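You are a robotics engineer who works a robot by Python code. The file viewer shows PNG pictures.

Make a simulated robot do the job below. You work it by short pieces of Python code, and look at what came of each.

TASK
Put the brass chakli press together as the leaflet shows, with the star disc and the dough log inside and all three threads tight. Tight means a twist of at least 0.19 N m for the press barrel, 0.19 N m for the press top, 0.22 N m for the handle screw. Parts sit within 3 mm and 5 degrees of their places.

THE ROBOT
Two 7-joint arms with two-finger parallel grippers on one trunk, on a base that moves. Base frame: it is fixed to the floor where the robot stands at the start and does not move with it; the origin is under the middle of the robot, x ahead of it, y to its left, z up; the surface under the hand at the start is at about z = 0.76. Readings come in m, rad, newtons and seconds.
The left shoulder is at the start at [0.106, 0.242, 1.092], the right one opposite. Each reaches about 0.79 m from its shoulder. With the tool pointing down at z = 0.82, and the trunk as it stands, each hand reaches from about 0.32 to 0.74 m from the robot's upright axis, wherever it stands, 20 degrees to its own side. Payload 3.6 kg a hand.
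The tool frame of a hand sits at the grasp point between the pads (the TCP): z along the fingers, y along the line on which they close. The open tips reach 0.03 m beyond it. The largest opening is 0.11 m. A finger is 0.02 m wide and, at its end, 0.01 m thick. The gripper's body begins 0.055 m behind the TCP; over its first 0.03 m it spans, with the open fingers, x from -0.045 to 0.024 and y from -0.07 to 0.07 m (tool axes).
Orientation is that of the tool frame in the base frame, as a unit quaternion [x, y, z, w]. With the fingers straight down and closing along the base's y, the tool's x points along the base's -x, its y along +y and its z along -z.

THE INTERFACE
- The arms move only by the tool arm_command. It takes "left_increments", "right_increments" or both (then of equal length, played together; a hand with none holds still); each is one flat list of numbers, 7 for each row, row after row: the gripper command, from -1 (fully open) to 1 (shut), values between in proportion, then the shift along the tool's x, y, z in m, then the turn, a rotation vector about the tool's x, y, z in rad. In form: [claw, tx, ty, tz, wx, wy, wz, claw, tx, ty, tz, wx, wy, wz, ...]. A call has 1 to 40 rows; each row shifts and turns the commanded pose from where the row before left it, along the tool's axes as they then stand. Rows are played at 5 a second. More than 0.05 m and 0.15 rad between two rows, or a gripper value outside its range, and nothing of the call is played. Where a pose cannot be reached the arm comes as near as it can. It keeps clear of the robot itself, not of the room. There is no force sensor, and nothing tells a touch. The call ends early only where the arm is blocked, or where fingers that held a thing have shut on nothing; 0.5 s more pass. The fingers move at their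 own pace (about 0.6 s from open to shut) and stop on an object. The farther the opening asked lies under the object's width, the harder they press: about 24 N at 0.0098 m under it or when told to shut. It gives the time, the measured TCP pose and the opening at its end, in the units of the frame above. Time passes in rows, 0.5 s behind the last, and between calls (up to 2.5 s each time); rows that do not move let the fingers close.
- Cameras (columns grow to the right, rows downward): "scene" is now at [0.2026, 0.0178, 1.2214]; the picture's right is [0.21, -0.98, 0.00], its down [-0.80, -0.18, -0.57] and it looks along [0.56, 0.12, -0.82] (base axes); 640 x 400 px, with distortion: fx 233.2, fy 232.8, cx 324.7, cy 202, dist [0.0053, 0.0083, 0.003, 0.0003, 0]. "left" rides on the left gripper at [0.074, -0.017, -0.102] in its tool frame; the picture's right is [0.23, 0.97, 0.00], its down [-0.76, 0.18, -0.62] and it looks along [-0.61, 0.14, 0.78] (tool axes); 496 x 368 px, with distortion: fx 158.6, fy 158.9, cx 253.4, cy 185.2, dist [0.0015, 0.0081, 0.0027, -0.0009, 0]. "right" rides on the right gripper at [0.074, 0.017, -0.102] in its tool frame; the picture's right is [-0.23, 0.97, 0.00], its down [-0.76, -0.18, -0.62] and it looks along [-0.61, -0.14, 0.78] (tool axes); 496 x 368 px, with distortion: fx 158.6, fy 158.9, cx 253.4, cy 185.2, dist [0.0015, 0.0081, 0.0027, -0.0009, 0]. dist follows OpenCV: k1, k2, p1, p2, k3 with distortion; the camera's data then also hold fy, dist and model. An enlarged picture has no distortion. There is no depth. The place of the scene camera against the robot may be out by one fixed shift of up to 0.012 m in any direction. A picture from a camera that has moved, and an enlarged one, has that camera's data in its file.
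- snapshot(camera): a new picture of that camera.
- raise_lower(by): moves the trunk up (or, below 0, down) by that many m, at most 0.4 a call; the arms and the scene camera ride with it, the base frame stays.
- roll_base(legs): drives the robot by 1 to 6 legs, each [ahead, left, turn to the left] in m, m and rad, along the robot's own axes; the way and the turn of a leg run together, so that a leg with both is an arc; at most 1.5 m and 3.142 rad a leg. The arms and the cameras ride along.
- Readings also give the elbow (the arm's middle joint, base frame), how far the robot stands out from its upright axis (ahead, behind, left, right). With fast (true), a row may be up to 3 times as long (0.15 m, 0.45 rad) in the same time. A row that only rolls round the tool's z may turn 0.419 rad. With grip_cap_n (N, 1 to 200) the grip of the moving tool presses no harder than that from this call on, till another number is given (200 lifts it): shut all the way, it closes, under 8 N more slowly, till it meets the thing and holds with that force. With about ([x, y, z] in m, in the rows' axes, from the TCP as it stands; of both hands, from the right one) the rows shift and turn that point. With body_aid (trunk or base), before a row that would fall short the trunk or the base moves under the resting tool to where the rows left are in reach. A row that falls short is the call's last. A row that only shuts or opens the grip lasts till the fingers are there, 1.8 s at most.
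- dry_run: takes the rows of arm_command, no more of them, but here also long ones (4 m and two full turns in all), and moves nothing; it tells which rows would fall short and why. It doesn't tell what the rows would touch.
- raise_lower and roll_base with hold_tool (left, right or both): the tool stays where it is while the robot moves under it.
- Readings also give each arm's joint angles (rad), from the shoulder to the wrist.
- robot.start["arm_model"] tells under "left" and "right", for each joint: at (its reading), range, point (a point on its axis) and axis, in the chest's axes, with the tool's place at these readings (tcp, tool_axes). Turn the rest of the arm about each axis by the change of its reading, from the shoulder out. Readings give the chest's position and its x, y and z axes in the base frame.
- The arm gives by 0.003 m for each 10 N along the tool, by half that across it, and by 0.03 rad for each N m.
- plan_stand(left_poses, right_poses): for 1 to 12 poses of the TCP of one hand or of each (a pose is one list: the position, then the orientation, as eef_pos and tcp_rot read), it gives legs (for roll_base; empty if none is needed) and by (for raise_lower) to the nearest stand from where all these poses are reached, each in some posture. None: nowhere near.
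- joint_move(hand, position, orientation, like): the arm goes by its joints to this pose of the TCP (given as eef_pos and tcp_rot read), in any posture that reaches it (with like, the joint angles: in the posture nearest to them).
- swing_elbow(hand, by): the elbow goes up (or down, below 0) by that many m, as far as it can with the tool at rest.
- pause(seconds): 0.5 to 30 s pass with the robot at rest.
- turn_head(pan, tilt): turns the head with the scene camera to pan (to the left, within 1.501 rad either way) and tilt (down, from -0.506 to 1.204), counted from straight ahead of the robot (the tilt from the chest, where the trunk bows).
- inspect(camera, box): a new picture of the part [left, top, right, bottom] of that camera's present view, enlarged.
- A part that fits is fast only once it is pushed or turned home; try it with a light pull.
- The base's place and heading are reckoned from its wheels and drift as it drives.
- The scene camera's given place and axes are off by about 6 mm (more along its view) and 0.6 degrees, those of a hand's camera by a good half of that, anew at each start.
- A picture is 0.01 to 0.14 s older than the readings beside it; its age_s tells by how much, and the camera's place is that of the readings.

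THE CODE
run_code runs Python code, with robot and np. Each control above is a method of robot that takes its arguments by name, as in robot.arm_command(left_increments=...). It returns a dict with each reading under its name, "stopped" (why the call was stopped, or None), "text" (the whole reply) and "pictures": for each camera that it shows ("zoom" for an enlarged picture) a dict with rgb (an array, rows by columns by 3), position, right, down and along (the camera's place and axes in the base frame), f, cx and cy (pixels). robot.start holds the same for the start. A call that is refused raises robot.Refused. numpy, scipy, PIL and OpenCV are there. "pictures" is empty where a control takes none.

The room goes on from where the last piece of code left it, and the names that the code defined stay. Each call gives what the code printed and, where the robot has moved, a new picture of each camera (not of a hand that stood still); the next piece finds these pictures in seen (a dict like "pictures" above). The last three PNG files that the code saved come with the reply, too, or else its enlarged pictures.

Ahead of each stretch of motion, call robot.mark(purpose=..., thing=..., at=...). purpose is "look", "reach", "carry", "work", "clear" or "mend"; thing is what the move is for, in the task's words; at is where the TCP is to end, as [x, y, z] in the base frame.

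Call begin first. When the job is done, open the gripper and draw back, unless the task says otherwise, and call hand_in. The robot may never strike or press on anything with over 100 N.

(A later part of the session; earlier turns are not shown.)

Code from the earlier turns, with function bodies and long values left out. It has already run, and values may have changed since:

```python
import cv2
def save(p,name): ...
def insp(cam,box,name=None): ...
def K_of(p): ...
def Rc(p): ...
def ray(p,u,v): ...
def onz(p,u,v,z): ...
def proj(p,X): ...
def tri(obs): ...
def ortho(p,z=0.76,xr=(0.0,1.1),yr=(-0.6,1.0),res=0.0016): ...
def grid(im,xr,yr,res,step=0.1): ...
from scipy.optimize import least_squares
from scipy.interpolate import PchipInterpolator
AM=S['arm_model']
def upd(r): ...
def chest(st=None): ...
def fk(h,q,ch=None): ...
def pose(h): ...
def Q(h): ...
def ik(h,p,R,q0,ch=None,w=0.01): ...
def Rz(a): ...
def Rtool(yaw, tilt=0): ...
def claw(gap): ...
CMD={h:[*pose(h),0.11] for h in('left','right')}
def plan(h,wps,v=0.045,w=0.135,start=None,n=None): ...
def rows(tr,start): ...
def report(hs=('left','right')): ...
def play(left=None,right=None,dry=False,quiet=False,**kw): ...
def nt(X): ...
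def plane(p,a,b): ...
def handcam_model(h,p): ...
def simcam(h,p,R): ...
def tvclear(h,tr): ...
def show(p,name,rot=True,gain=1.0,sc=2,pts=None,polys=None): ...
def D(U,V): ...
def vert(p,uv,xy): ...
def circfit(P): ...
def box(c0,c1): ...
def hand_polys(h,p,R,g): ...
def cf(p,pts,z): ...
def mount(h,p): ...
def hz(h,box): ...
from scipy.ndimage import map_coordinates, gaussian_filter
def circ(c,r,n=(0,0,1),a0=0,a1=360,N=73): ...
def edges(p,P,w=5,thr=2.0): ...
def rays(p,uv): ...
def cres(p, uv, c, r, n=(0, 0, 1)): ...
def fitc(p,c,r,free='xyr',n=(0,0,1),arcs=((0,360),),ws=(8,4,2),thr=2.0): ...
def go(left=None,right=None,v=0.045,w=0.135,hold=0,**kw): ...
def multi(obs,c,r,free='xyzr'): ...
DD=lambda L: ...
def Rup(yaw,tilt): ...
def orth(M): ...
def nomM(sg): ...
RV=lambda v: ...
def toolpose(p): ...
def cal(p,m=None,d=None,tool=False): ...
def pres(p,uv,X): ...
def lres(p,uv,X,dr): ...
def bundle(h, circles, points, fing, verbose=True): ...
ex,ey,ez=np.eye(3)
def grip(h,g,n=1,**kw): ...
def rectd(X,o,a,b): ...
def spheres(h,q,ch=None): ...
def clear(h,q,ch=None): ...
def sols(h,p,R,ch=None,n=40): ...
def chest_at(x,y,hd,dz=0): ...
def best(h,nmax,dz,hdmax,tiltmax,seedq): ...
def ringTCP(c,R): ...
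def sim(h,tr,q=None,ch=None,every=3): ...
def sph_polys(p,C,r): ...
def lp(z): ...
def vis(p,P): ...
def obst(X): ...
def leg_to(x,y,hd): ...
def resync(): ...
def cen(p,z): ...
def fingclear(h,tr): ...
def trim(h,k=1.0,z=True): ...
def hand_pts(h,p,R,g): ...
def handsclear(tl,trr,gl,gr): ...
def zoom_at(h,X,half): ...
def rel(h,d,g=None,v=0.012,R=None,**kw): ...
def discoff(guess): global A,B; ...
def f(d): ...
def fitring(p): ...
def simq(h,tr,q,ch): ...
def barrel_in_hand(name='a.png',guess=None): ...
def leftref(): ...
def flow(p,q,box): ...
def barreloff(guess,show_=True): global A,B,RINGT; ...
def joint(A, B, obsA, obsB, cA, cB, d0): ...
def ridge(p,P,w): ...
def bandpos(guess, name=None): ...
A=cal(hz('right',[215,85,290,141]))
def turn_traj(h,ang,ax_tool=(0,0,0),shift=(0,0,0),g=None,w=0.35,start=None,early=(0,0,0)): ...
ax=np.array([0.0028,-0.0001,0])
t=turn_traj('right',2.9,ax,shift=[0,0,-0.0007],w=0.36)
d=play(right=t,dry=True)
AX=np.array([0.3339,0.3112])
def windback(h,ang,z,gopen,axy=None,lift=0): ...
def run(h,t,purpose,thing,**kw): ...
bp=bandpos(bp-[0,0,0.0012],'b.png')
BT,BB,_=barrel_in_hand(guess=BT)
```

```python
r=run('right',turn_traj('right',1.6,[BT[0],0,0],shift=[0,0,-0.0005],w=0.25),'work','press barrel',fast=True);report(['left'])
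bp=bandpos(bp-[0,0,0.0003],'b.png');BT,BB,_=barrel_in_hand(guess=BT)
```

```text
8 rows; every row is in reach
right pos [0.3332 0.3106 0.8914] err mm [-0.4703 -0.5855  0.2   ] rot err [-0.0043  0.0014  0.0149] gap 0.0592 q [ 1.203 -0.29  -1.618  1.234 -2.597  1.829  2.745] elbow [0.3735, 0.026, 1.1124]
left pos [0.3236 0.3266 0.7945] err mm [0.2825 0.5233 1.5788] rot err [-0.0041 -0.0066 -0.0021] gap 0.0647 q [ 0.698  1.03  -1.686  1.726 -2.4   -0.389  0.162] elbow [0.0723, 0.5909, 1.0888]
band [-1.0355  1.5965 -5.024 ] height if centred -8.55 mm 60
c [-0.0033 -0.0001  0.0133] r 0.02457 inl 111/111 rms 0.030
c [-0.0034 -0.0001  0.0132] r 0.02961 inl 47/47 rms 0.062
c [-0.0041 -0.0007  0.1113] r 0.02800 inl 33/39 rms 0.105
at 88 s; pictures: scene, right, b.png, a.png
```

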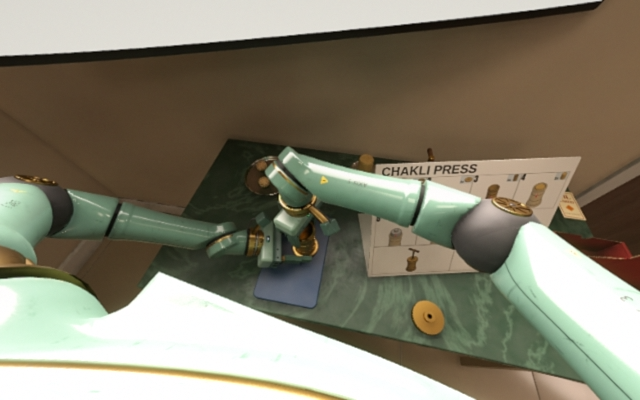

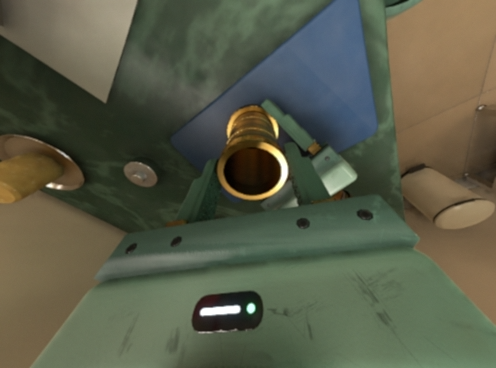

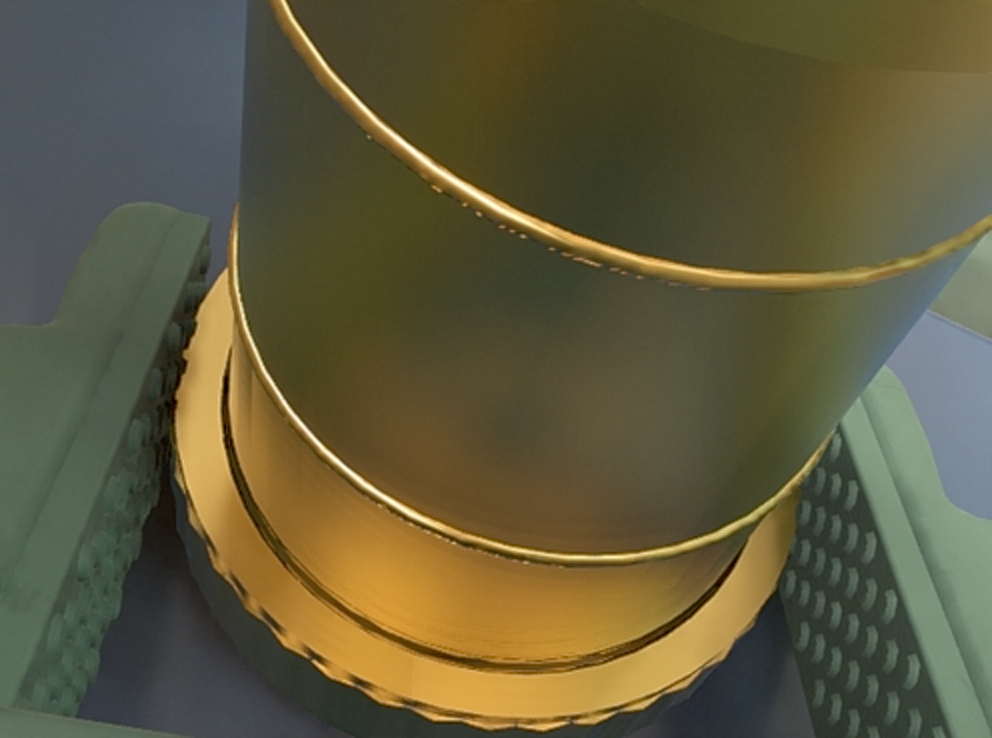

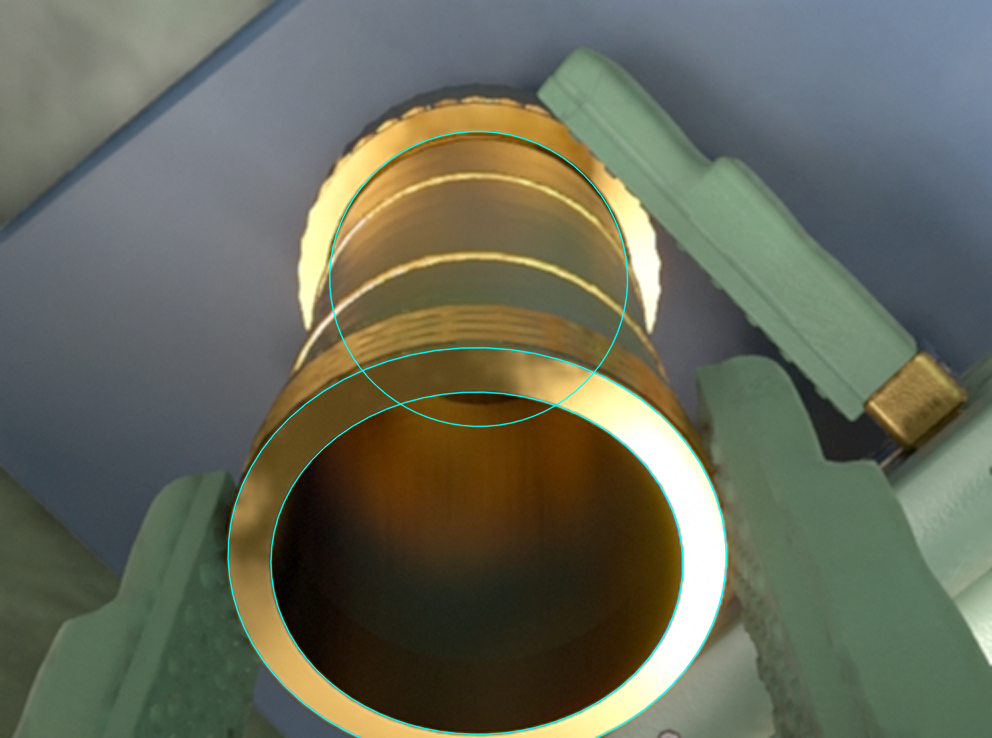

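```python
def featrot(p,q,z=0.765,mask=None):
    # small rigid motion of a hand camera between two pictures, from points on the table plane
    g0=cv2.cvtColor(p['rgb'],cv2.COLOR_RGB2GRAY);g1=cv2.cvtColor(q['rgb'],cv2.COLOR_RGB2GRAY)
    f=lambda g:(gaussian_filter(g.astype(np.float32),1.5)-gaussian_filter(g.astype(np.float32),20))
    M=np.eye(2,3,dtype=np.float32);(dx,dy),_=cv2.phaseCorrelate(f(g0),f(g1),cv2.createHanningWindow(g0.shape[::-1],cv2.CV_32F));M[:,2]=dx,dy
    cc,M=cv2.findTransformECC(f(g0),f(g1),M,cv2.MOTION_AFFINE,(3,100,1e-6))
    c=np.array([248,184,1.]);X0=onz(p,248,184,z);X1=onz(p,*(M@c),z);return X0,X1
def springback(h,boxes,pre):
    out=[]
    for b,p in zip(boxes,pre): out.append(featrot(p,hz(h,b)))
    (a0,a1),(b0,b1)=out;d0=b0-a0;d1=b1-a1
    ang=-(np.arctan2(d1[1],d1[0])-np.arctan2(d0[1],d0[0]));ang=(ang+np.pi)%(2*np.pi)-np.pi
    print(h,'hand turned about z by %.4f rad'%ang,(a1-a0)*1000,(b1-b0)*1000,np.linalg.norm(d0));return ang
bxR=[[20,120,160,220],[285,5,400,90]];bxL=[[55,35,150,105],[300,50,400,125]]
preR=[hz('right',b) for b in bxR];preL=[hz('left',b) for b in bxL]
robot.mark(purpose="clear",thing="press barrel",at=list(CMD['right'][0]))
r=grip('right',0.08);report(['left'])
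springback('right',bxR,preR);springback('left',bxL,preL);
```

```text
right pos [0.3353 0.3124 0.8903] err mm [ 1.6297  1.2145 -0.9   ] rot err [-0.0013 -0.0071  0.0008] gap 0.0804 q [ 1.201 -0.288 -1.618  1.234 -2.606  1.827  2.759] elbow [0.3735, 0.026, 1.1124]
left pos [0.3235 0.3265 0.7944] err mm [0.1825 0.4233 1.4788] rot err [-0.0026 -0.0073 -0.0011] gap 0.0647 q [ 0.689  1.03  -1.676  1.728 -2.395 -0.386  0.15 ] elbow [0.0705, 0.5922, 1.0887]
right hand turned about z by -0.0143 rad [-4.7627  2.4759  0.    ] [-1.9317 -2.7031  0.    ] 0.39831592935395044
left hand turned about z by 0.0008 rad [-0.5238 -0.5219  0.    ] [-0.2235  0.5347  0.    ] 0.3609956553499738
at 88 s; pictures: scene, right, 223_zoom.png, 224_zoom.png, 225_zoom.png
```

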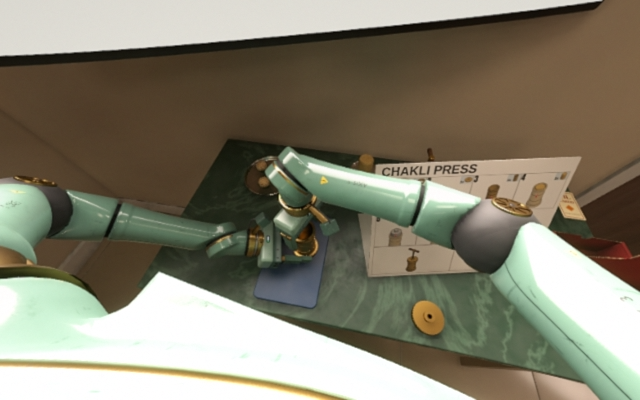

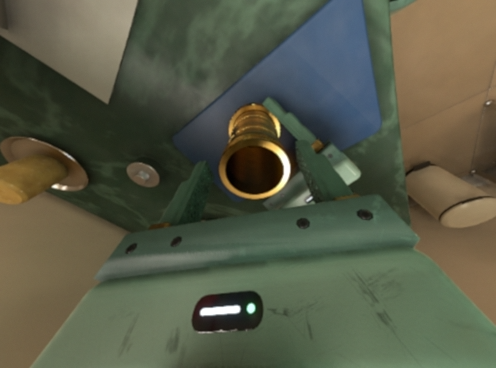

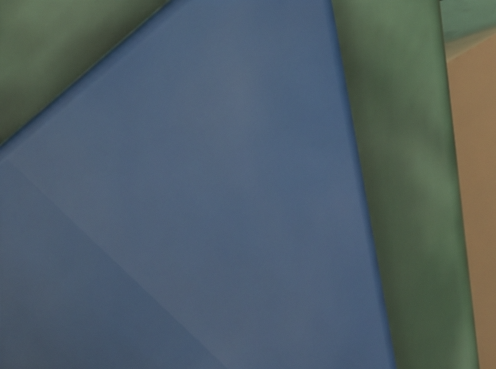

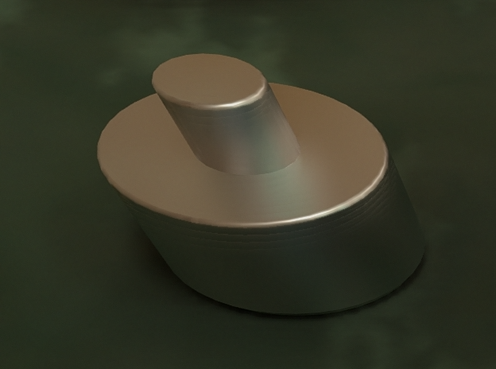

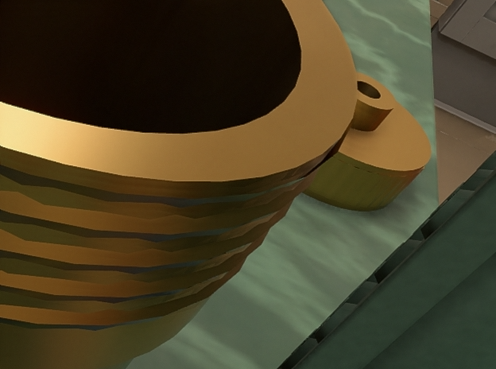

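```python
p=cal(hz('right',[195,110,315,205]));km=fitc(p,[0.3338,0.3135,0.877],0.02457,'xyz',ws=(14,6,2));print(km['txt']);MOUTH=km['c']
def cyld(P,c,r,z1):
    d=np.linalg.norm(P[:,:2]-np.array(c[:2]),axis=1)-r;return np.hypot(np.maximum(d,0),np.maximum(P[:,2]-z1,0)).min()
def cylclear(h,tr,c,r,z1,g=0): return [round(float(cyld(hand_pts(h,p,R,max(g,g_)),c,r,z1)),3) for p,R,g_ in tr]
for yaw in(-10,10,30):
    for P in[(0.33,0.15,0.93),(0.335,0.12,0.90)]:
        print(yaw,P,proj(simcam('right',P,Rtool(yaw)),np.array([MOUTH,MOUTH+[0,0,0.05]])).round(0).tolist())
pl,Rl,_=CMD['left'];DO=np.array([0.668,0.312,0.83]);RDg=Rup(-10,45)
tl=plan('left',[(pl+[0,0,0.002],None,0.088),(pl-Rl[:,2]*0.065+[0,0,0.008],None,None),((0.33,0.425,0.90),Rup(-33,56),None),((0.50,0.37,0.915),Rup(-17,48),0.075),((0.645,0.317,0.885),RDg,None)])
tl=[(pl+[0,0,0.002],Rl,0.088)]+tl
sim('left',tl,None,None,3);print(cylclear('left',tl,MOUTH,0.03,0.878))
play(left=tl,dry=True);
```

```text
c [0.3341 0.3147 0.8771] r 0.02457 inl 120/120 rms 0.031
-10 (0.33, 0.15, 0.93) [[448.0, 78.0], [550.0, 82.0]]
-10 (0.335, 0.12, 0.9) [[598.0, 34.0], [1289.0, -88.0]]
10 (0.33, 0.15, 0.93) [[415.0, 145.0], [469.0, 173.0]]
10 (0.335, 0.12, 0.9) [[489.0, 153.0], [617.0, 194.0]]
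30 (0.33, 0.15, 0.93) [[379.0, 188.0], [410.0, 220.0]]
30 (0.335, 0.12, 0.9) [[422.0, 208.0], [475.0, 253.0]]
left [0.293 0.357 0.818] [ 0.72  1.18 -1.73  1.82 -2.43 -0.44  0.21] e0.000 [0.04 0.61 1.12] {'leaf': 0.254, 'tv': 0.131, 'wall': 0.352}
left [0.327 0.425 0.899] [ 0.85  1.43 -1.61  2.1  -1.52 -0.08 -0.6 ] e0.004 [0.01 0.63 1.19] {'leaf': 0.266, 'tv': 0.124, 'wall': 0.313}
left [0.439 0.393 0.913] [ 1.72  0.97 -2.41  2.03 -0.16 -0.5  -1.18] e0.000 [0.16 0.61 1.23] {'leaf': 0.157, 'tv': 0.03, 'wall': 0.237}
left [0.561 0.348 0.909] [ 1.75  0.5  -2.41  1.65  0.27 -0.51 -1.11] e0.000 [0.28 0.52 1.25] {'leaf': 0.077, 'tv': 0.008, 'wall': 0.151}
left [0.645 0.317 0.885] [ 1.68  0.14 -2.53  1.17  0.5  -0.3  -1.13] e0.000 [0.33 0.42 1.23] {'leaf': 0.07, 'tv': 0.032, 'wall': 0.089}
[0.013, 0.013, 0.018, 0.029, 0.024, 0.023, 0.022, 0.031, 0.057, 0.074, 0.095, 0.116, 0.139, 0.15, 0.156]
15 rows; every row is in reach
at 88 s; pictures: scene, 227_zoom.png
```

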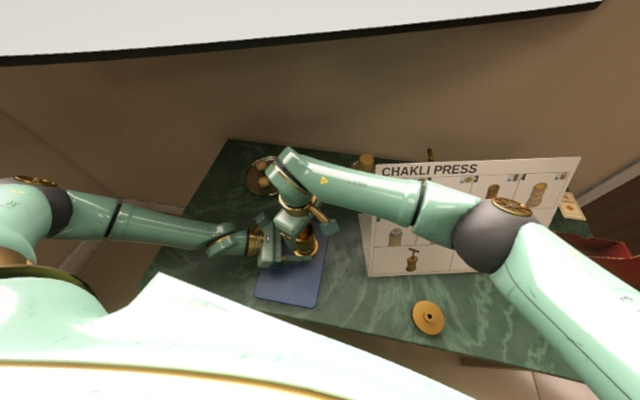

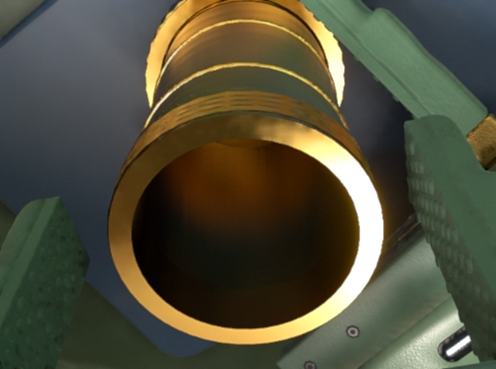

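```python
def simq(h,tr,q,ch=None):
    lo,hi=np.array(AM[h]['range']).T;em=0;cm={};jm=np.ones(7)*9;j6=9
    for i,(p,R,g) in enumerate(tr):
        c=ch[i] if isinstance(ch,list) else ch;q,e=ik(h,p,R,q,c);em=max(em,e);jm=np.minimum(jm,np.minimum(q-lo,hi-q));j6=min(j6,abs(q[5]))
        for k,v in clear(h,q,c).items(): cm[k]=min(cm.get(k,9),v)
    print('  ',h,tr[-1][0].round(3),q.round(2),'e%.3f j6min %.2f'%(em,j6),'margin',jm.round(2),cm,fk(h,q,c)[2][3].round(2));return q
PI=np.array([0.5238,0.3487,0.778])
for tilt,yd,yw in[(72,-20,-45),(75,-15,-35),(75,-25,-55),(68,-25,-65)]:
    print(tilt,yd,yw);Rd=Rup(yd,tilt);Rw=Rup(yw,tilt);g_=DO-[0,0,0.008]-0.018*Rd[:,2]
    t1=plan('left',[(pl-Rl[:,2]*0.065+[0,0,0.004],None,0.088),((0.335,0.425,0.85),Rup(-35,70),None),((0.50,0.385,0.86),Rup(yd-3,tilt),0.075),(g_-0.05*Rd[:,2]+[0,0,0.003],Rd,None),(g_,None,None)])
    q=simq('left',t1,Q('left'))
    w_=MOUTH+[0,0,0.075]-0.018*Rw[:,2]
    t2=plan('left',[(g_+[-0.01,0.003,0.04],None,None),((0.48,0.335,0.94),Rup((yd+yw)/2,tilt),None),(w_+[0.03,0,0.012],Rw,None),(w_,None,None),(w_-[0,0,0.055],None,None)],start=t1[-1]);q=simq('left',t2,q)
    Rp=Rup(yd-5,68);k_=PI+[0,0,0.013]-0.02*Rp[:,2]
    t3=plan('left',[(w_+[0.02,0.01,-0.02],None,None),((0.47,0.36,0.93),Rp,None),(k_+[0,0,0.04],None,None),(k_,None,None)],start=t2[-1]);q=simq('left',t3,q)
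    C,rr=spheres('left',q);print('     arm to barrel',min(cyld(c[None],MOUTH,0.03,0.878)-r_ for c,r_ in zip(C,rr)))
```

```text
72 -20 -45
   left [0.652 0.318 0.828] [ 0.96  0.27 -1.46  0.76 -2.03 -0.27  0.15] e0.001 j6min 0.02 margin [1.64 0.68 0.82 0.68 0.41 2.32 2.55] {'leaf': 0.1, 'tv': 0.128, 'wall': 0.085} [0.25 0.43 1.05]
   left [0.322 0.327 0.903] [ 0.5   1.24 -1.35  2.09 -2.26 -0.26 -0.01] e0.000 j6min 0.05 margin [1.64 0.74 1.22 0.27 0.52 2.6  2.89] {'leaf': 0.089, 'tv': 0.125, 'wall': 0.088} [0.02 0.61 1.13]
   left [0.507 0.357 0.798] [ 0.54  0.66 -1.09  1.36 -2.45 -0.08  0.12] e0.000 j6min 0.01 margin [1.51 1.06 1.21 0.38 0.24 2.48 2.88] {'leaf': 0.121, 'tv': 0.134, 'wall': 0.194} [0.11 0.52 1.01]
     arm to barrel 0.02845444414989856
75 -15 -35
   left [0.651 0.316 0.827] [ 0.95  0.26 -1.51  0.77 -1.56 -0.38 -0.21] e0.000 j6min 0.32 margin [1.72 0.66 0.82 0.68 0.41 2.32 2.12] {'leaf': 0.09, 'tv': 0.128, 'wall': 0.095} [0.25 0.43 1.04]
   left [0.32  0.325 0.902] [ 0.83  1.21 -1.84  2.13 -1.42 -0.62 -0.6 ] e0.000 j6min 0.34 margin [1.88 0.74 0.73 0.21 1.44 2.24 2.04] {'leaf': 0.081, 'tv': 0.085, 'wall': 0.098} [0.05 0.61 1.14]
   left [0.506 0.355 0.798] [ 0.93  0.7  -1.76  1.41 -1.09 -0.53 -0.59] e0.000 j6min 0.51 margin [1.75 1.1  0.69 0.33 1.48 2.26 1.93] {'leaf': 0.113, 'tv': 0.065, 'wall': 0.202} [0.17 0.54 1.07]
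     arm to barrel 0.02073603156382918
75 -25 -55
   left [0.652 0.319 0.827] [ 1.03  0.23 -1.68  0.6  -2.12 -0.5   0.53] e0.000 j6min 0.29 margin [1.81 0.63 0.82 0.56 0.41 2.32 2.47] {'leaf': 0.107, 'tv': 0.128, 'wall': 0.078} [0.26 0.42 1.06]
   left [0.324 0.329 0.902] [ 1.06  1.2  -1.95  1.96 -2.39 -0.54  0.32] e0.000 j6min 0.16 margin [1.67 0.73 0.58 0.4  0.36 2.32 2.49] {'leaf': 0.101, 'tv': 0.078, 'wall': 0.08} [0.07 0.62 1.16]
   left [0.508 0.358 0.798] [ 0.72  0.7  -1.35  1.31 -2.4  -0.22  0.28] e0.000 j6min 0.06 margin [1.73 1.1  0.59 0.51 0.38 2.35 2.59] {'leaf': 0.13, 'tv': 0.088, 'wall': 0.185} [0.14 0.53 1.04]
     arm to barrel 0.032200610614079375
68 -25 -65
   left [0.653 0.319 0.829] [ 1.1   0.28 -1.76  0.73 -2.07 -0.31  0.45] e0.000 j6min 0.02 margin [1.81 0.68 0.8  0.68 0.41 2.32 2.55] {'leaf': 0.109, 'tv': 0.128, 'wall': 0.075} [0.27 0.44 1.07]
   left [0.327 0.33  0.904] [ 1.51  1.09 -2.4   1.94 -2.48 -0.56  0.49] e0.000 j6min 0.07 margin [1.16 0.77 0.05 0.43 0.29 2.3  2.3 ] {'leaf': 0.1, 'tv': 0.036, 'wall': 0.078} [0.12 0.62 1.2 ]
   left [0.508 0.358 0.798] [ 0.71  0.7  -1.34  1.31 -2.43 -0.21  0.3 ] e0.001 j6min 0.05 margin [1.31 1.1  0.12 0.54 0.35 2.3  2.4 ] {'leaf': 0.13, 'tv': 0.047, 'wall': 0.185} [0.14 0.53 1.04]
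     arm to barrel 0.032200656477673076
at 88 s; pictures: none, as the robot has not moved
```

```python
def spin_path(h,P,ang,g,N,u0=0.15,start=None):
    p,R,g0=start or CMD[h];P=np.array([p]+list(P));d=np.r_[0,np.cumsum(np.sqrt(np.linalg.norm(np.diff(P,axis=0),axis=1)))];f=PchipInterpolator(d/d[-1],P)
    k=np.arange(N);wt=np.minimum(1,np.minimum((k+1)/2.0,(N-k)/2.5));u=np.clip(np.cumsum(wt)/wt.sum(),0,1)
    return [(f(x),R@RV([0,0,ang*np.clip((x-u0)/(1-u0),0,1)]),g) for x in u]
def yaw_of(R): return np.degrees(np.arctan2(-R[1,0],-R[0,0]))
print(yaw_of(CMD['right'][1]))
pr=CMD['right'][0]
trr=spin_path('right',[pr+[0,0,0.04],(0.33,0.15,0.935)],-np.radians(360+5-yaw_of(CMD['right'][1])),0.088,17)
Rd=Rup(-15,75);g_=DO-[0,0,0.008]-0.018*Rd[:,2]
tl=[(pl+[0,0,0.002],Rl,0.09)]*2
tl+=plan('left',[(pl-Rl[:,2]*0.068+[0,0,0.004],None,0.09),((0.325,0.44,0.865),Rup(-33,71),0.078),((0.48,0.40,0.87),Rup(-18,75),0.075),(g_-0.06*Rd[:,2]+[0,0,0.003],Rd,None)],start=tl[-1])
simq('left',tl,Q('left'));simq('right',trr,Q('right'))
cl=cylclear('left',tl,MOUTH,0.03,0.878);cr=cylclear('right',trr,MOUTH,0.03,0.878);hc=handsclear(tl,trr,0,0);print(cl,cr,hc,fingclear('right',trr),sep='\n')
d=play(left=tl,right=trr,dry=True)
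if 'every row' in d['text'] and min(cl)>0.01 and min(cr)>0.006 and min(hc)>0.006:
    robot.mark(purpose="reach",thing="dough log",at=list(tl[-1][0]))
    r=play(left=tl,right=trr,fast=True,grip_cap_n=200)
```

```text
91.4140567754308
   left [0.595 0.332 0.845] [ 0.83  0.51 -1.38  1.22 -1.1  -0.38 -0.82] e0.000 j6min 0.38 margin [1.77 0.91 0.82 0.66 0.42 2.28 2.16] {'leaf': 0.103, 'tv': 0.129, 'wall': 0.14} [0.19 0.49 1.04]
   right [0.33  0.15  0.935] [ 1.83  0.05 -2.12  2.01 -1.98  1.19 -1.37] e0.000 j6min 1.19 margin [1.14 0.12 0.44 0.5  0.26 0.99 0.24] {'leaf': 0.064, 'tv': 0.149, 'wall': 0.294} [ 0.45 -0.07  1.28]
[0.014, 0.014, 0.01, 0.028, 0.031, 0.035, 0.037, 0.038, 0.045, 0.038, 0.034, 0.047, 0.032, 0.027, 0.028]
[0.013, 0.013, 0.016, 0.02, 0.024, 0.026, 0.025, 0.025, 0.025, 0.026, 0.035, 0.045, 0.045, 0.046, 0.057, 0.076, 0.084]
[0.033, 0.042, 0.057, 0.076, 0.083, 0.062, 0.041, 0.041, 0.051, 0.082, 0.096, 0.086, 0.094, 0.094, 0.111, 0.129, 0.14]
[0.096, 0.097, 0.099, 0.097, 0.074, 0.065, 0.064, 0.079, 0.076, 0.075, 0.064, 0.059, 0.062, 0.072, 0.075, 0.08, 0.083]
17 rows; every row is in reach
at 88 s; pictures: scene
```

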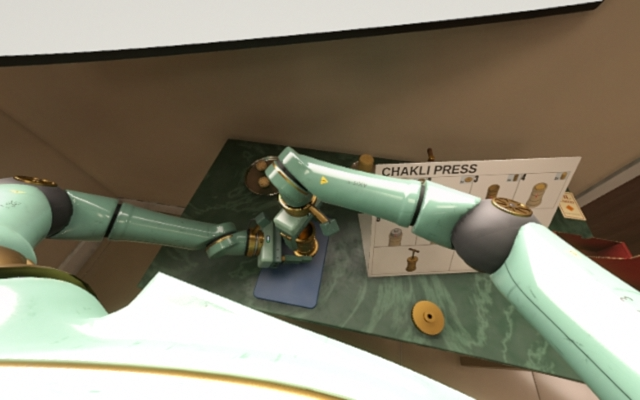

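```python
tl=[(pl+[0,0,0.002],Rl,0.092)]*2
tl+=plan('left',[(pl-Rl[:,2]*0.035+[0,0,0.003],None,None),(pl-Rl[:,2]*0.068+[0,0,0.004],None,0.092),((0.325,0.44,0.865),Rup(-33,71),0.078),((0.48,0.402,0.87),Rup(-18,75),0.075),(g_-0.06*Rd[:,2]+[0,0,0.003],Rd,None)],start=tl[-1])
cl=cylclear('left',tl,MOUTH,0.03,0.878);hc=handsclear(tl,trr,0,0);print(cl,hc,sep='\n')
d=play(left=tl,right=trr,dry=True)
if 'every row' in d['text'] and min(cl)>0.01 and min(hc)>0.015:
    robot.mark(purpose="reach",thing="dough log",at=list(tl[-1][0]))
    r=play(left=tl,right=trr,fast=True,grip_cap_n=200);print(clear('left',Q('left')))
    ZD5=cal(zoom_at('left',DO-[0,0,0.025],0.075));show(ZD5,'a.png',False,1.5,polys=[circ(DO,0.0206)])
    ZW=cal(zoom_at('right',MOUTH,0.05));show(ZW,'b.png',False,1.3,polys=[circ(MOUTH,0.02457)])
```

```text
[0.015, 0.015, 0.015, 0.029, 0.032, 0.034, 0.037, 0.038, 0.046, 0.039, 0.036, 0.048, 0.033, 0.027, 0.028]
[0.033, 0.042, 0.054, 0.076, 0.083, 0.062, 0.041, 0.041, 0.052, 0.083, 0.097, 0.088, 0.095, 0.094, 0.111, 0.129, 0.14]
17 rows; every row is in reach
left pos [0.5925 0.3317 0.8451] err mm [-2.725   0.2    -0.0879] rot err [-0.0064 -0.0034 -0.0007] gap 0.0745 q [ 0.771  0.508 -1.278  1.243 -1.114 -0.332 -0.895] elbow [0.1795, 0.4887, 1.0254]
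right pos [0.3306 0.1522 0.9339] err mm [ 0.6  2.2 -1.1] rot err [-0.006  -0.0003  0.0088] gap 0.0883 q [ 1.843  0.037 -2.128  2.011 -1.967  1.178 -1.374] elbow [0.4453, -0.061, 1.2831]
{'leaf': 0.104, 'tv': 0.183, 'wall': 0.142}
at 92 s; pictures: scene, right, left, a.png, b.png
```

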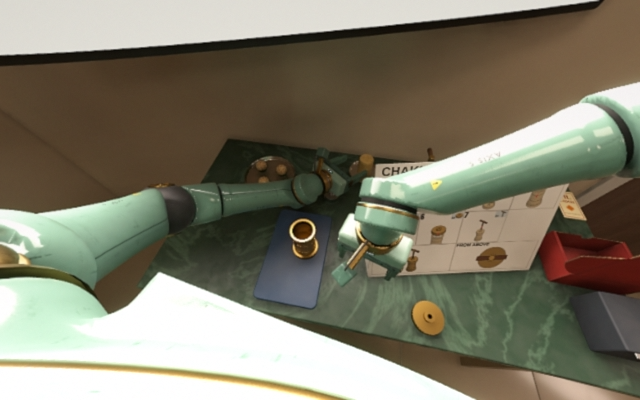

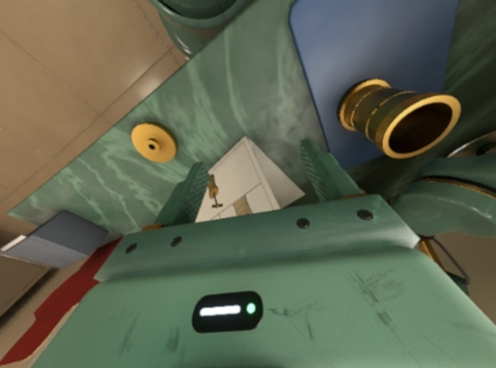

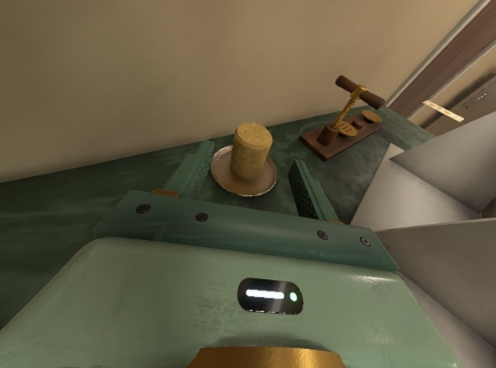

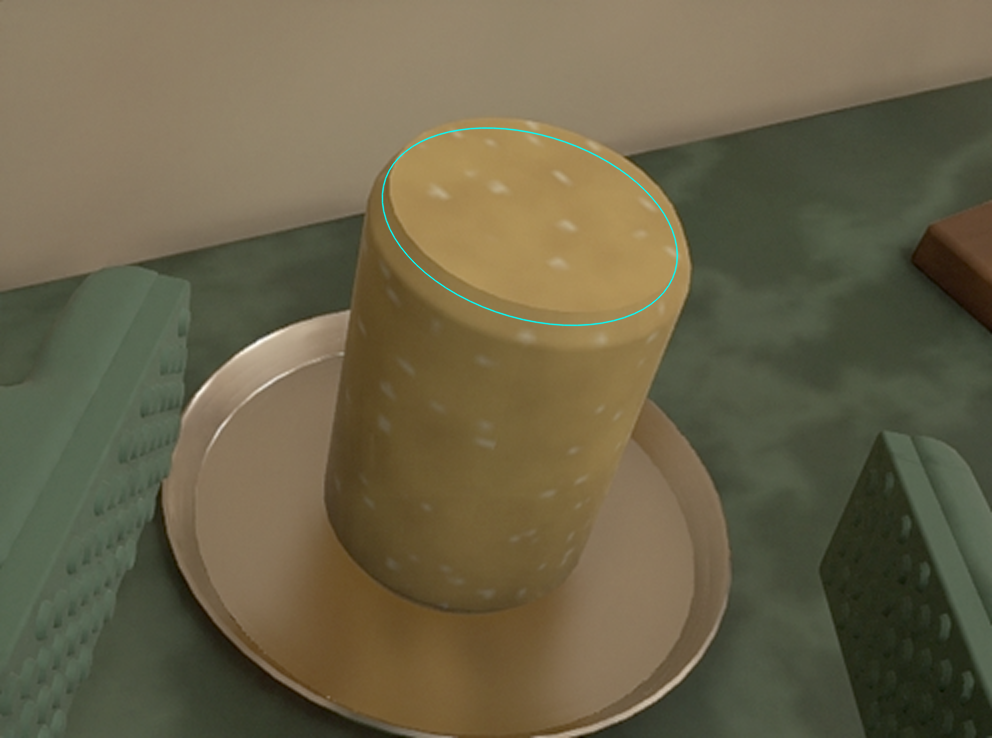

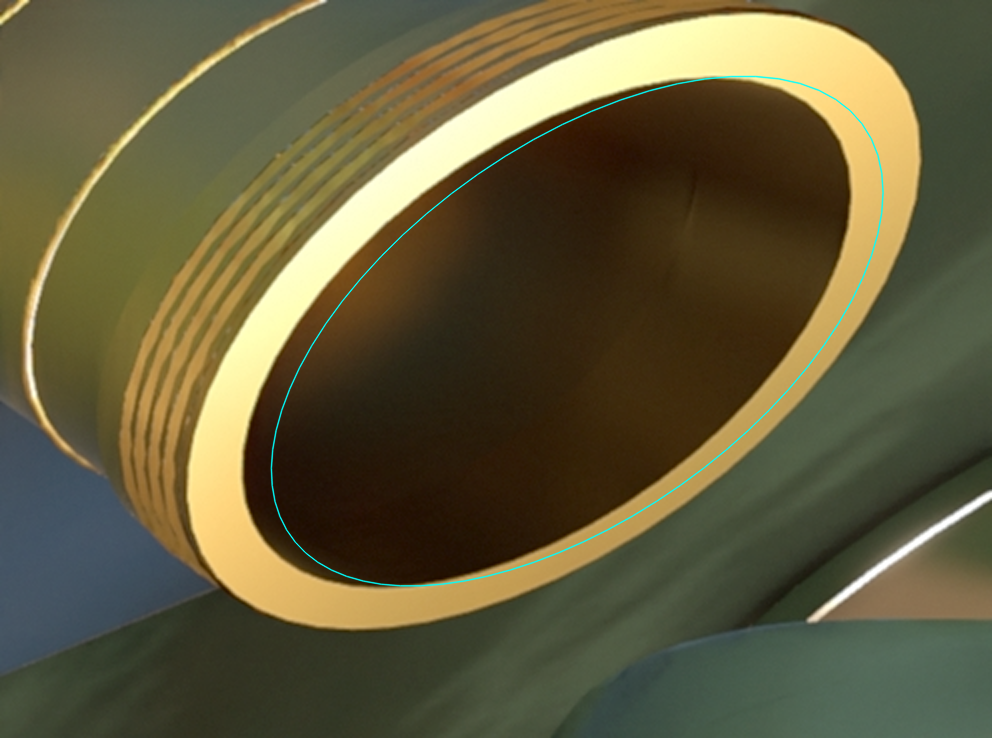

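```python
ud=DD([(390,180),(420,138),(490,118),(600,143),(665,195),(687,250),(655,295),(570,312),(480,290),(415,238)])
xd,e=multi([(ZD5,ud)],DO,0.0206,'xyz');xd2,e2=multi([(ZD5,ud)],DO,0.0206,'xy');print(xd,e,xd2,e2)
print('bottom',multi([(ZD5,DD([(345,550),(400,596),(470,612),(530,603),(570,575)]))],[*xd[:2],0.764],0.0206,'z'))
DO=(xd[:3]+xd2[:3])/2
g_=DO-[0,0,0.009]-0.018*Rd[:,2]+[0.001,0,0]
t=plan('left',[(g_,None,0.066)],v=0.025);q=simq('left',t,Q('left'))
P=hand_pts('left',g_,Rd,0.066);print('piston',cyld(P,PI,0.024,0.778),cyld(P,PI,0.009,0.79))
r=run('left',t+[t[-1],(g_,Rd,0.0)],'reach','dough log',grip_cap_n=8)
ZD6=hz('left',[185,105,320,205]);c=cal(ZD6);show(c,'a.png',False,1.5,polys=[circ(DO,0.0206)])
```

```text
[0.6695 0.3105 0.8307 0.0206] 0.16190813274282992 [0.6704 0.3101 0.83   0.0206] 0.19752862436042976
bottom (array([0.6695, 0.3105, 0.7655, 0.0206]), np.float64(0.8512680235755831))
   left [0.654 0.315 0.826] [ 0.94  0.26 -1.47  0.78 -1.58 -0.36 -0.24] e0.000 j6min 0.30 margin [1.94 0.66 1.1  0.74 1.28 2.5  2.15] {'leaf': 0.09, 'tv': 0.173, 'wall': 0.093} [0.25 0.43 1.04]
piston 0.030062490476698057 0.025383929419137793
6 rows; every row is in reach
left pos [0.6543 0.3129 0.8261] err mm [ 0.158  -1.9399  0.0756] rot err [-0.0003 -0.003   0.0015] gap 0.046 q [ 0.911  0.248 -1.398  0.77  -1.667 -0.333 -0.227] elbow [0.2429, 0.4208, 1.0336]
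at 95 s; pictures: scene, left, a.png
```

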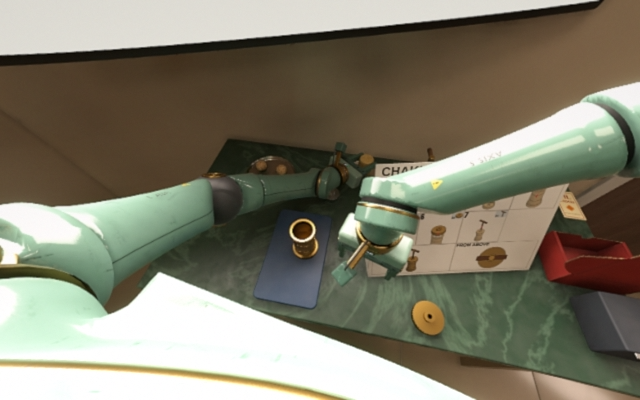

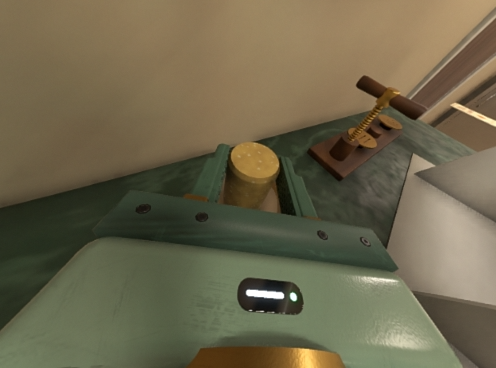

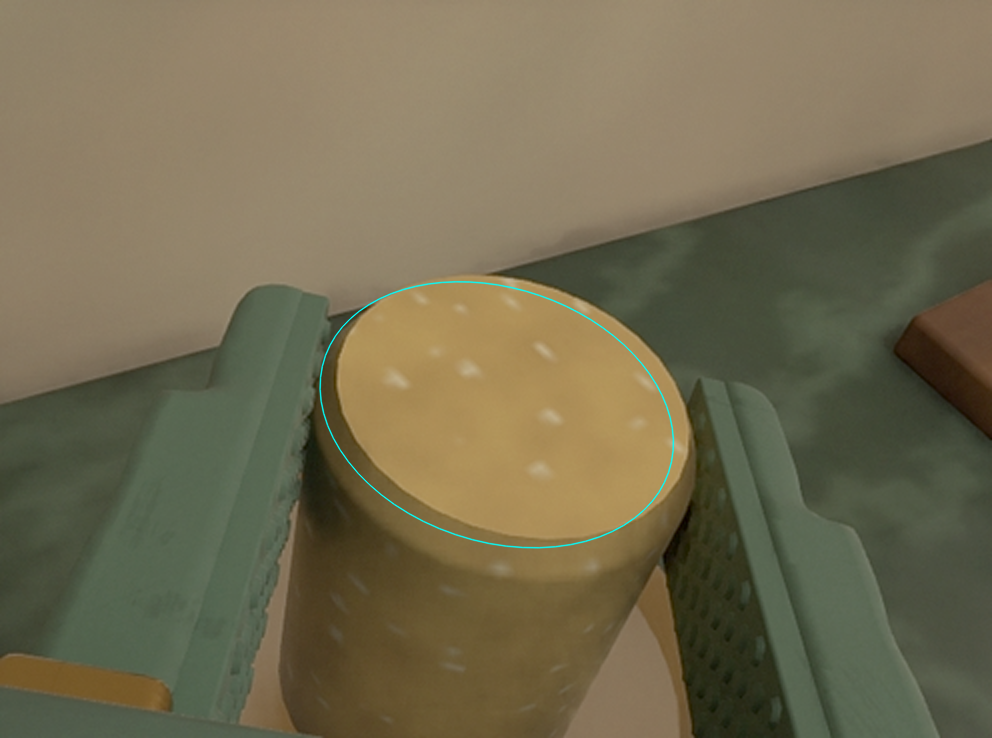

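```python
ud=DD([(337,380),(375,303),(470,274),(590,305),(665,370),(690,435),(655,508),(555,540),(440,512),(365,450)])
xd,e=multi([(c,ud)],DO,0.0206,'xyz');a,R=toolpose(c);DT=R.T@(xd[:3]-a);DN=R.T@ez;print(xd,e,DT)
ZS7=cal(hz('left',[300,65,435,185]))
Rw=Rup(-35,75);ML=np.array([0.3336,0.313,0.8775]);w_=ML+[0,0,0.079]-Rw@DT
t2=plan('left',[(g_+[-0.002,0.001,0.025],None,None),((0.60,0.325,0.895),Rup(-17,75),None),((0.47,0.34,0.95),Rup(-25,75),None),(w_+[0.035,0.002,0.012],Rup(-33,75),None),(w_,Rw,None)],v=0.036)
simq('left',t2,Q('left'));print(cylclear('left',t2,MOUTH,0.03,0.878,0.046),handsclear(t2,[CMD['right']],0.046,0),[round(float(cyld((p+R@DT-[0,0,0.067])[None],MOUTH,0.053,0.878)),3) for p,R,g in t2],sep='\n')
r=run('left',t2,'carry','dough log');print(clear('left',Q('left')))
def sideview(box=(365,55,496,190)):
    global A,km
    A=cal(hz('right',box));return A
A=sideview();show(A,'a.png',False,1.3)
B=cal(hz('left',[195,130,315,219]));show(B,'b.png',False,1.4)
C_=insp('scene',[275,195,335,265]);show(C_,'c.png',False,1.2)
```

```text
[0.6703 0.3085 0.8312 0.0206] 0.10085654906076338 [ 0.0097 -0.0001  0.0158]
   left [0.319 0.323 0.951] [ 0.81  1.32 -1.71  2.31 -1.28 -0.51 -0.79] e0.001 j6min 0.26 margin [1.92 0.71 0.85 0.21 1.39 2.35 1.95] {'leaf': 0.081, 'tv': 0.088, 'wall': 0.093} [0.03 0.62 1.16]
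[0.071, 0.066, 0.055, 0.057, 0.067, 0.063, 0.057, 0.052, 0.056, 0.063, 0.062, 0.056]
[0.16, 0.152, 0.138, 0.134, 0.125, 0.112, 0.102, 0.09, 0.087, 0.074, 0.069, 0.069]
[0.283, 0.266, 0.232, 0.201, 0.168, 0.133, 0.099, 0.065, 0.033, 0.023, 0.018, 0.011]
12 rows; every row is in reach
left pos [0.3165 0.3218 0.9519] err mm [-2.5267 -1.2932  0.6958] rot err [-0.0028 -0.004   0.0057] gap 0.046 q [ 0.559  1.319 -1.45   2.311 -1.283 -0.454 -0.848] elbow [0.01, 0.6184, 1.152]
{'leaf': 0.217, 'tv': 0.136, 'wall': 0.368}
at 98 s; pictures: scene, left, a.png, b.png, c.png
```

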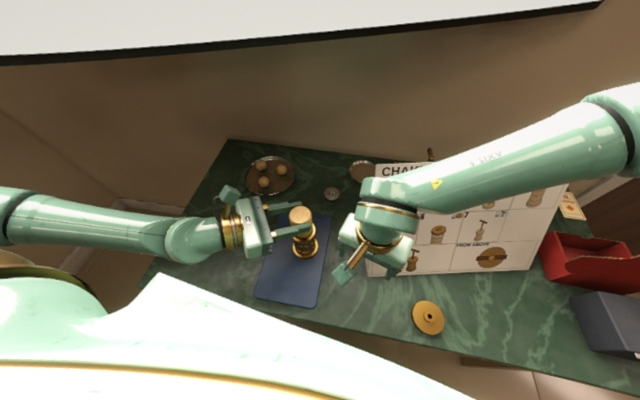

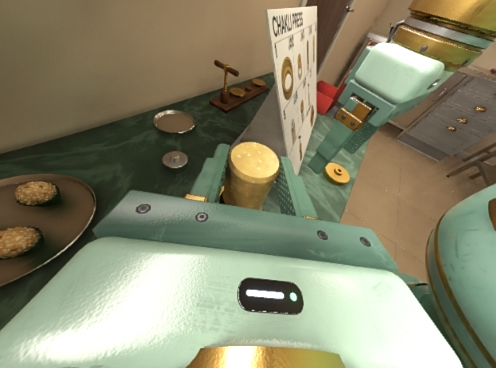

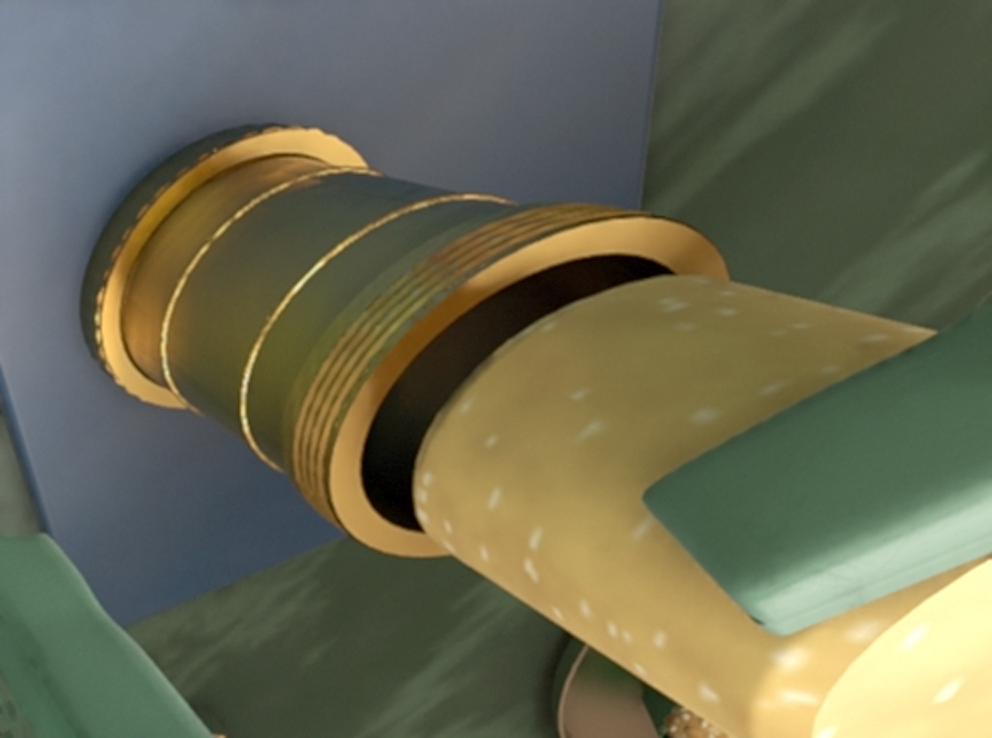

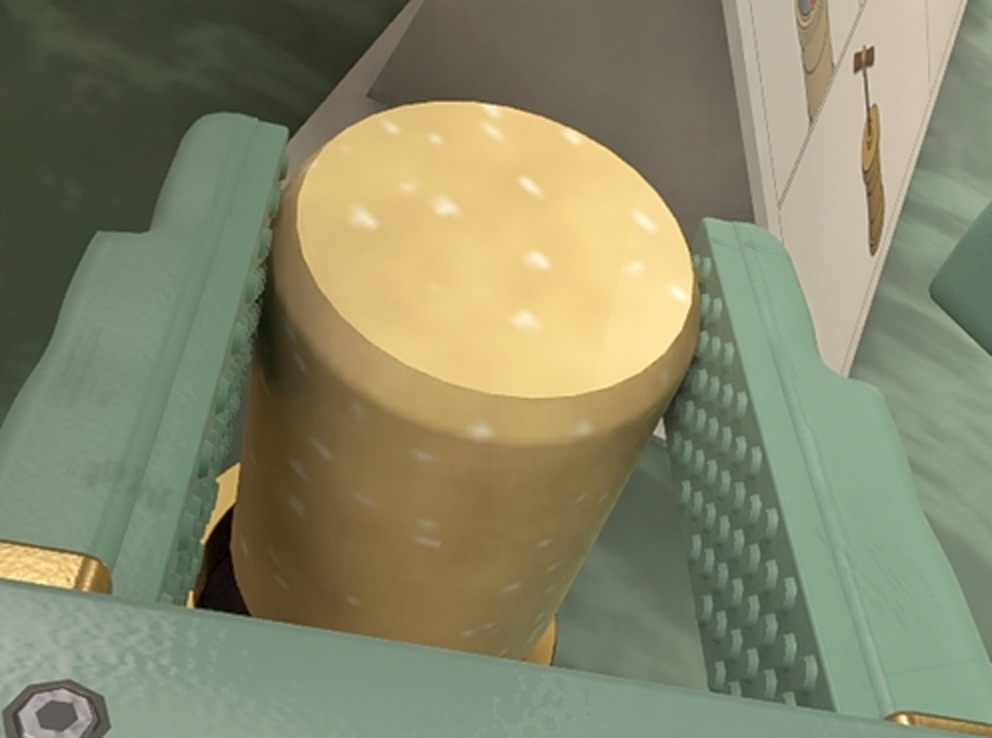

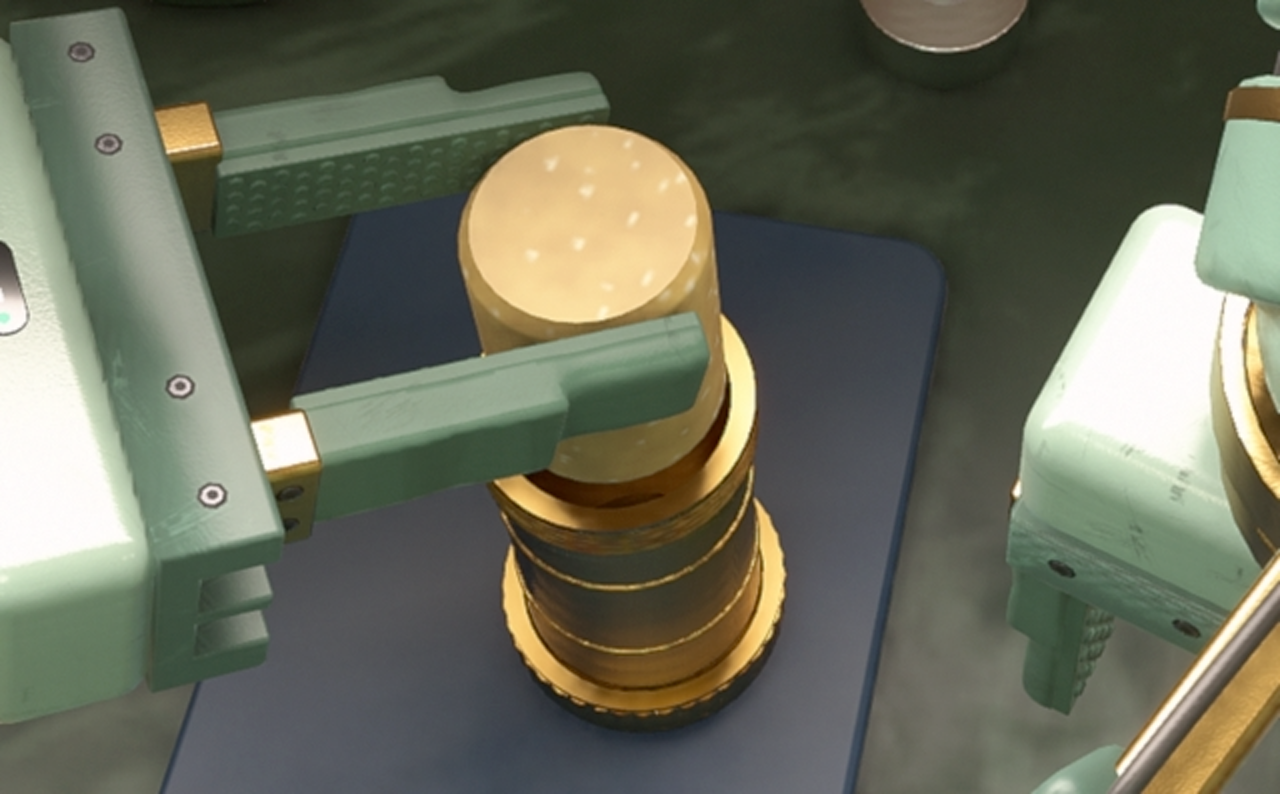

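```python
def cylfit(views,d0,tilt=True,verbose=True):
    # views: (pic, guess of fixed centre, [(uv, kind, dz, r)]); kind 0 fixed circle, 1 moving circle, 2 moving outline, 3 fixed outline
    nv=len(views)
    def f(x):
        d=x[:3];n=np.array([x[3],x[4],1.]);n/=np.linalg.norm(n);out=[x[3:5]*(0.002 if tilt else 1)]
        for i,(p,c0,obs) in enumerate(views):
            c=x[5+3*i:8+3*i];out.append([(c[2]-c0[2])*0.1])
            for uv,k,dz,r in obs:
                if k==0: out.append(cres(p,uv,c+[0,0,dz],r))
                elif k==1: out.append(cres(p,uv,c+d+n*dz,r,n))
                elif k==2: out.append(np.abs(lres(p,uv,c+d,n))-r)
                else: out.append(np.abs(lres(p,uv,c,ez))-r)
        return np.concatenate(out)*1000
    s=least_squares(f,np.r_[d0,0,0,np.concatenate([v[1] for v in views])],x_scale=0.001,loss='soft_l1',f_scale=0.3);sd=np.sqrt(np.diag(np.linalg.inv(s.jac.T@s.jac)))*0.15
    print('offset mm',s.x[:3]*1000,'sd',(sd[:3]*1000).round(2),'lean deg',np.degrees(s.x[3:5]),'rms %.3f'%np.sqrt((s.fun**2).mean()),'centres',s.x[5:]);return s.x
oA=[(DD([(360,465),(400,380),(480,303),(560,264),(615,254),(665,265),(375,505),(410,528)]),0,0,0.02457),(DD([(413,490),(430,430),(480,368),(560,312),(640,280),(690,275),(425,530)]),1,0.003,0.023),(DD([(740,283),(920,328),(460,563),(730,730)]),2,0,0.023),(DD([(815,720),(850,665),(920,602),(985,565)]),1,0.067,0.0206)]
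oC=[(DD([(725,318),(757,400),(730,480),(680,515),(615,530),(550,520),(495,482)]),0,0,0.0296),(DD([(555,474),(610,483),(670,465),(710,425)]),1,0.003,0.023),(DD([(467,230),(500,155),(590,125),(665,155),(697,220),(660,295),(575,322),(500,295)]),1,0.067,0.0206),(DD([(718,280),(723,350),(465,290),(478,345)]),2,0,0.023)]
oB=[(DD([(297,205),(345,128),(455,101),(580,130),(665,205),(694,280),(650,365),(535,397),(410,365),(325,290)]),1,0.067,0.0206),(DD([(257,340),(232,520),(662,430),(555,620)]),2,0,0.023),(DD([(228,510),(205,548),(196,595)]),0,0,0.02457),(DD([(238,465),(556,640)]),0,0,0.0296)]
x=cylfit([(A,MOUTH,oA),(C_,MOUTH,oC),(B,ML,oB)],[0,0,0.012])
x2=cylfit([(A,MOUTH,oA),(B,ML,oB)],[0,0,0.012]);x3=cylfit([(A,MOUTH,oA),(C_,MOUTH,oC)],[0,0,0.012])
```

```text
offset mm [-1.395  -1.4959  9.5602] sd [0.13 0.15 0.21] lean deg [-0.4357 -0.4638] rms 0.352 centres [0.3347 0.3119 0.8763 0.335  0.3134 0.8831 0.3336 0.3136 0.8809]
offset mm [-1.6112 -2.0434  9.6569] sd [0.14 0.17 0.2 ] lean deg [ 0.1658 -0.1767] rms 0.284 centres [0.3349 0.3126 0.8757 0.3331 0.3141 0.881 ]
offset mm [-1.1579 -1.2062  9.3987] sd [0.17 0.26 0.4 ] lean deg [-0.8733 -0.992 ] rms 0.341 centres [0.3344 0.3111 0.8772 0.3343 0.3127 0.8852]
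at 98 s; pictures: none, as the robot has not moved
```

```python
dlt=np.array([0.0008,0.0013,-0.0085])
r=run('left',plan('left',[(CMD['left'][0]+dlt,None,None)],v=0.006),'carry','dough log')
def three():
    global A,B,C_
    A=sideview();show(A,'a.png',False,1.3)
    B=cal(hz('left',[195,130,315,219]));show(B,'b.png',False,1.4)
    C_=insp('scene',[275,195,335,265]);show(C_,'c.png',False,1.2)
three()
```

```text
3 rows; every row is in reach
left pos [0.3173 0.3225 0.9419] err mm [-2.5267 -1.8932 -0.8042] rot err [-0.0028 -0.004   0.0057] gap 0.046 q [ 0.548  1.302 -1.45   2.278 -1.333 -0.457 -0.801] elbow [0.0089, 0.6148, 1.1438]
at 99 s; pictures: scene, left, a.png, b.png, c.png
```

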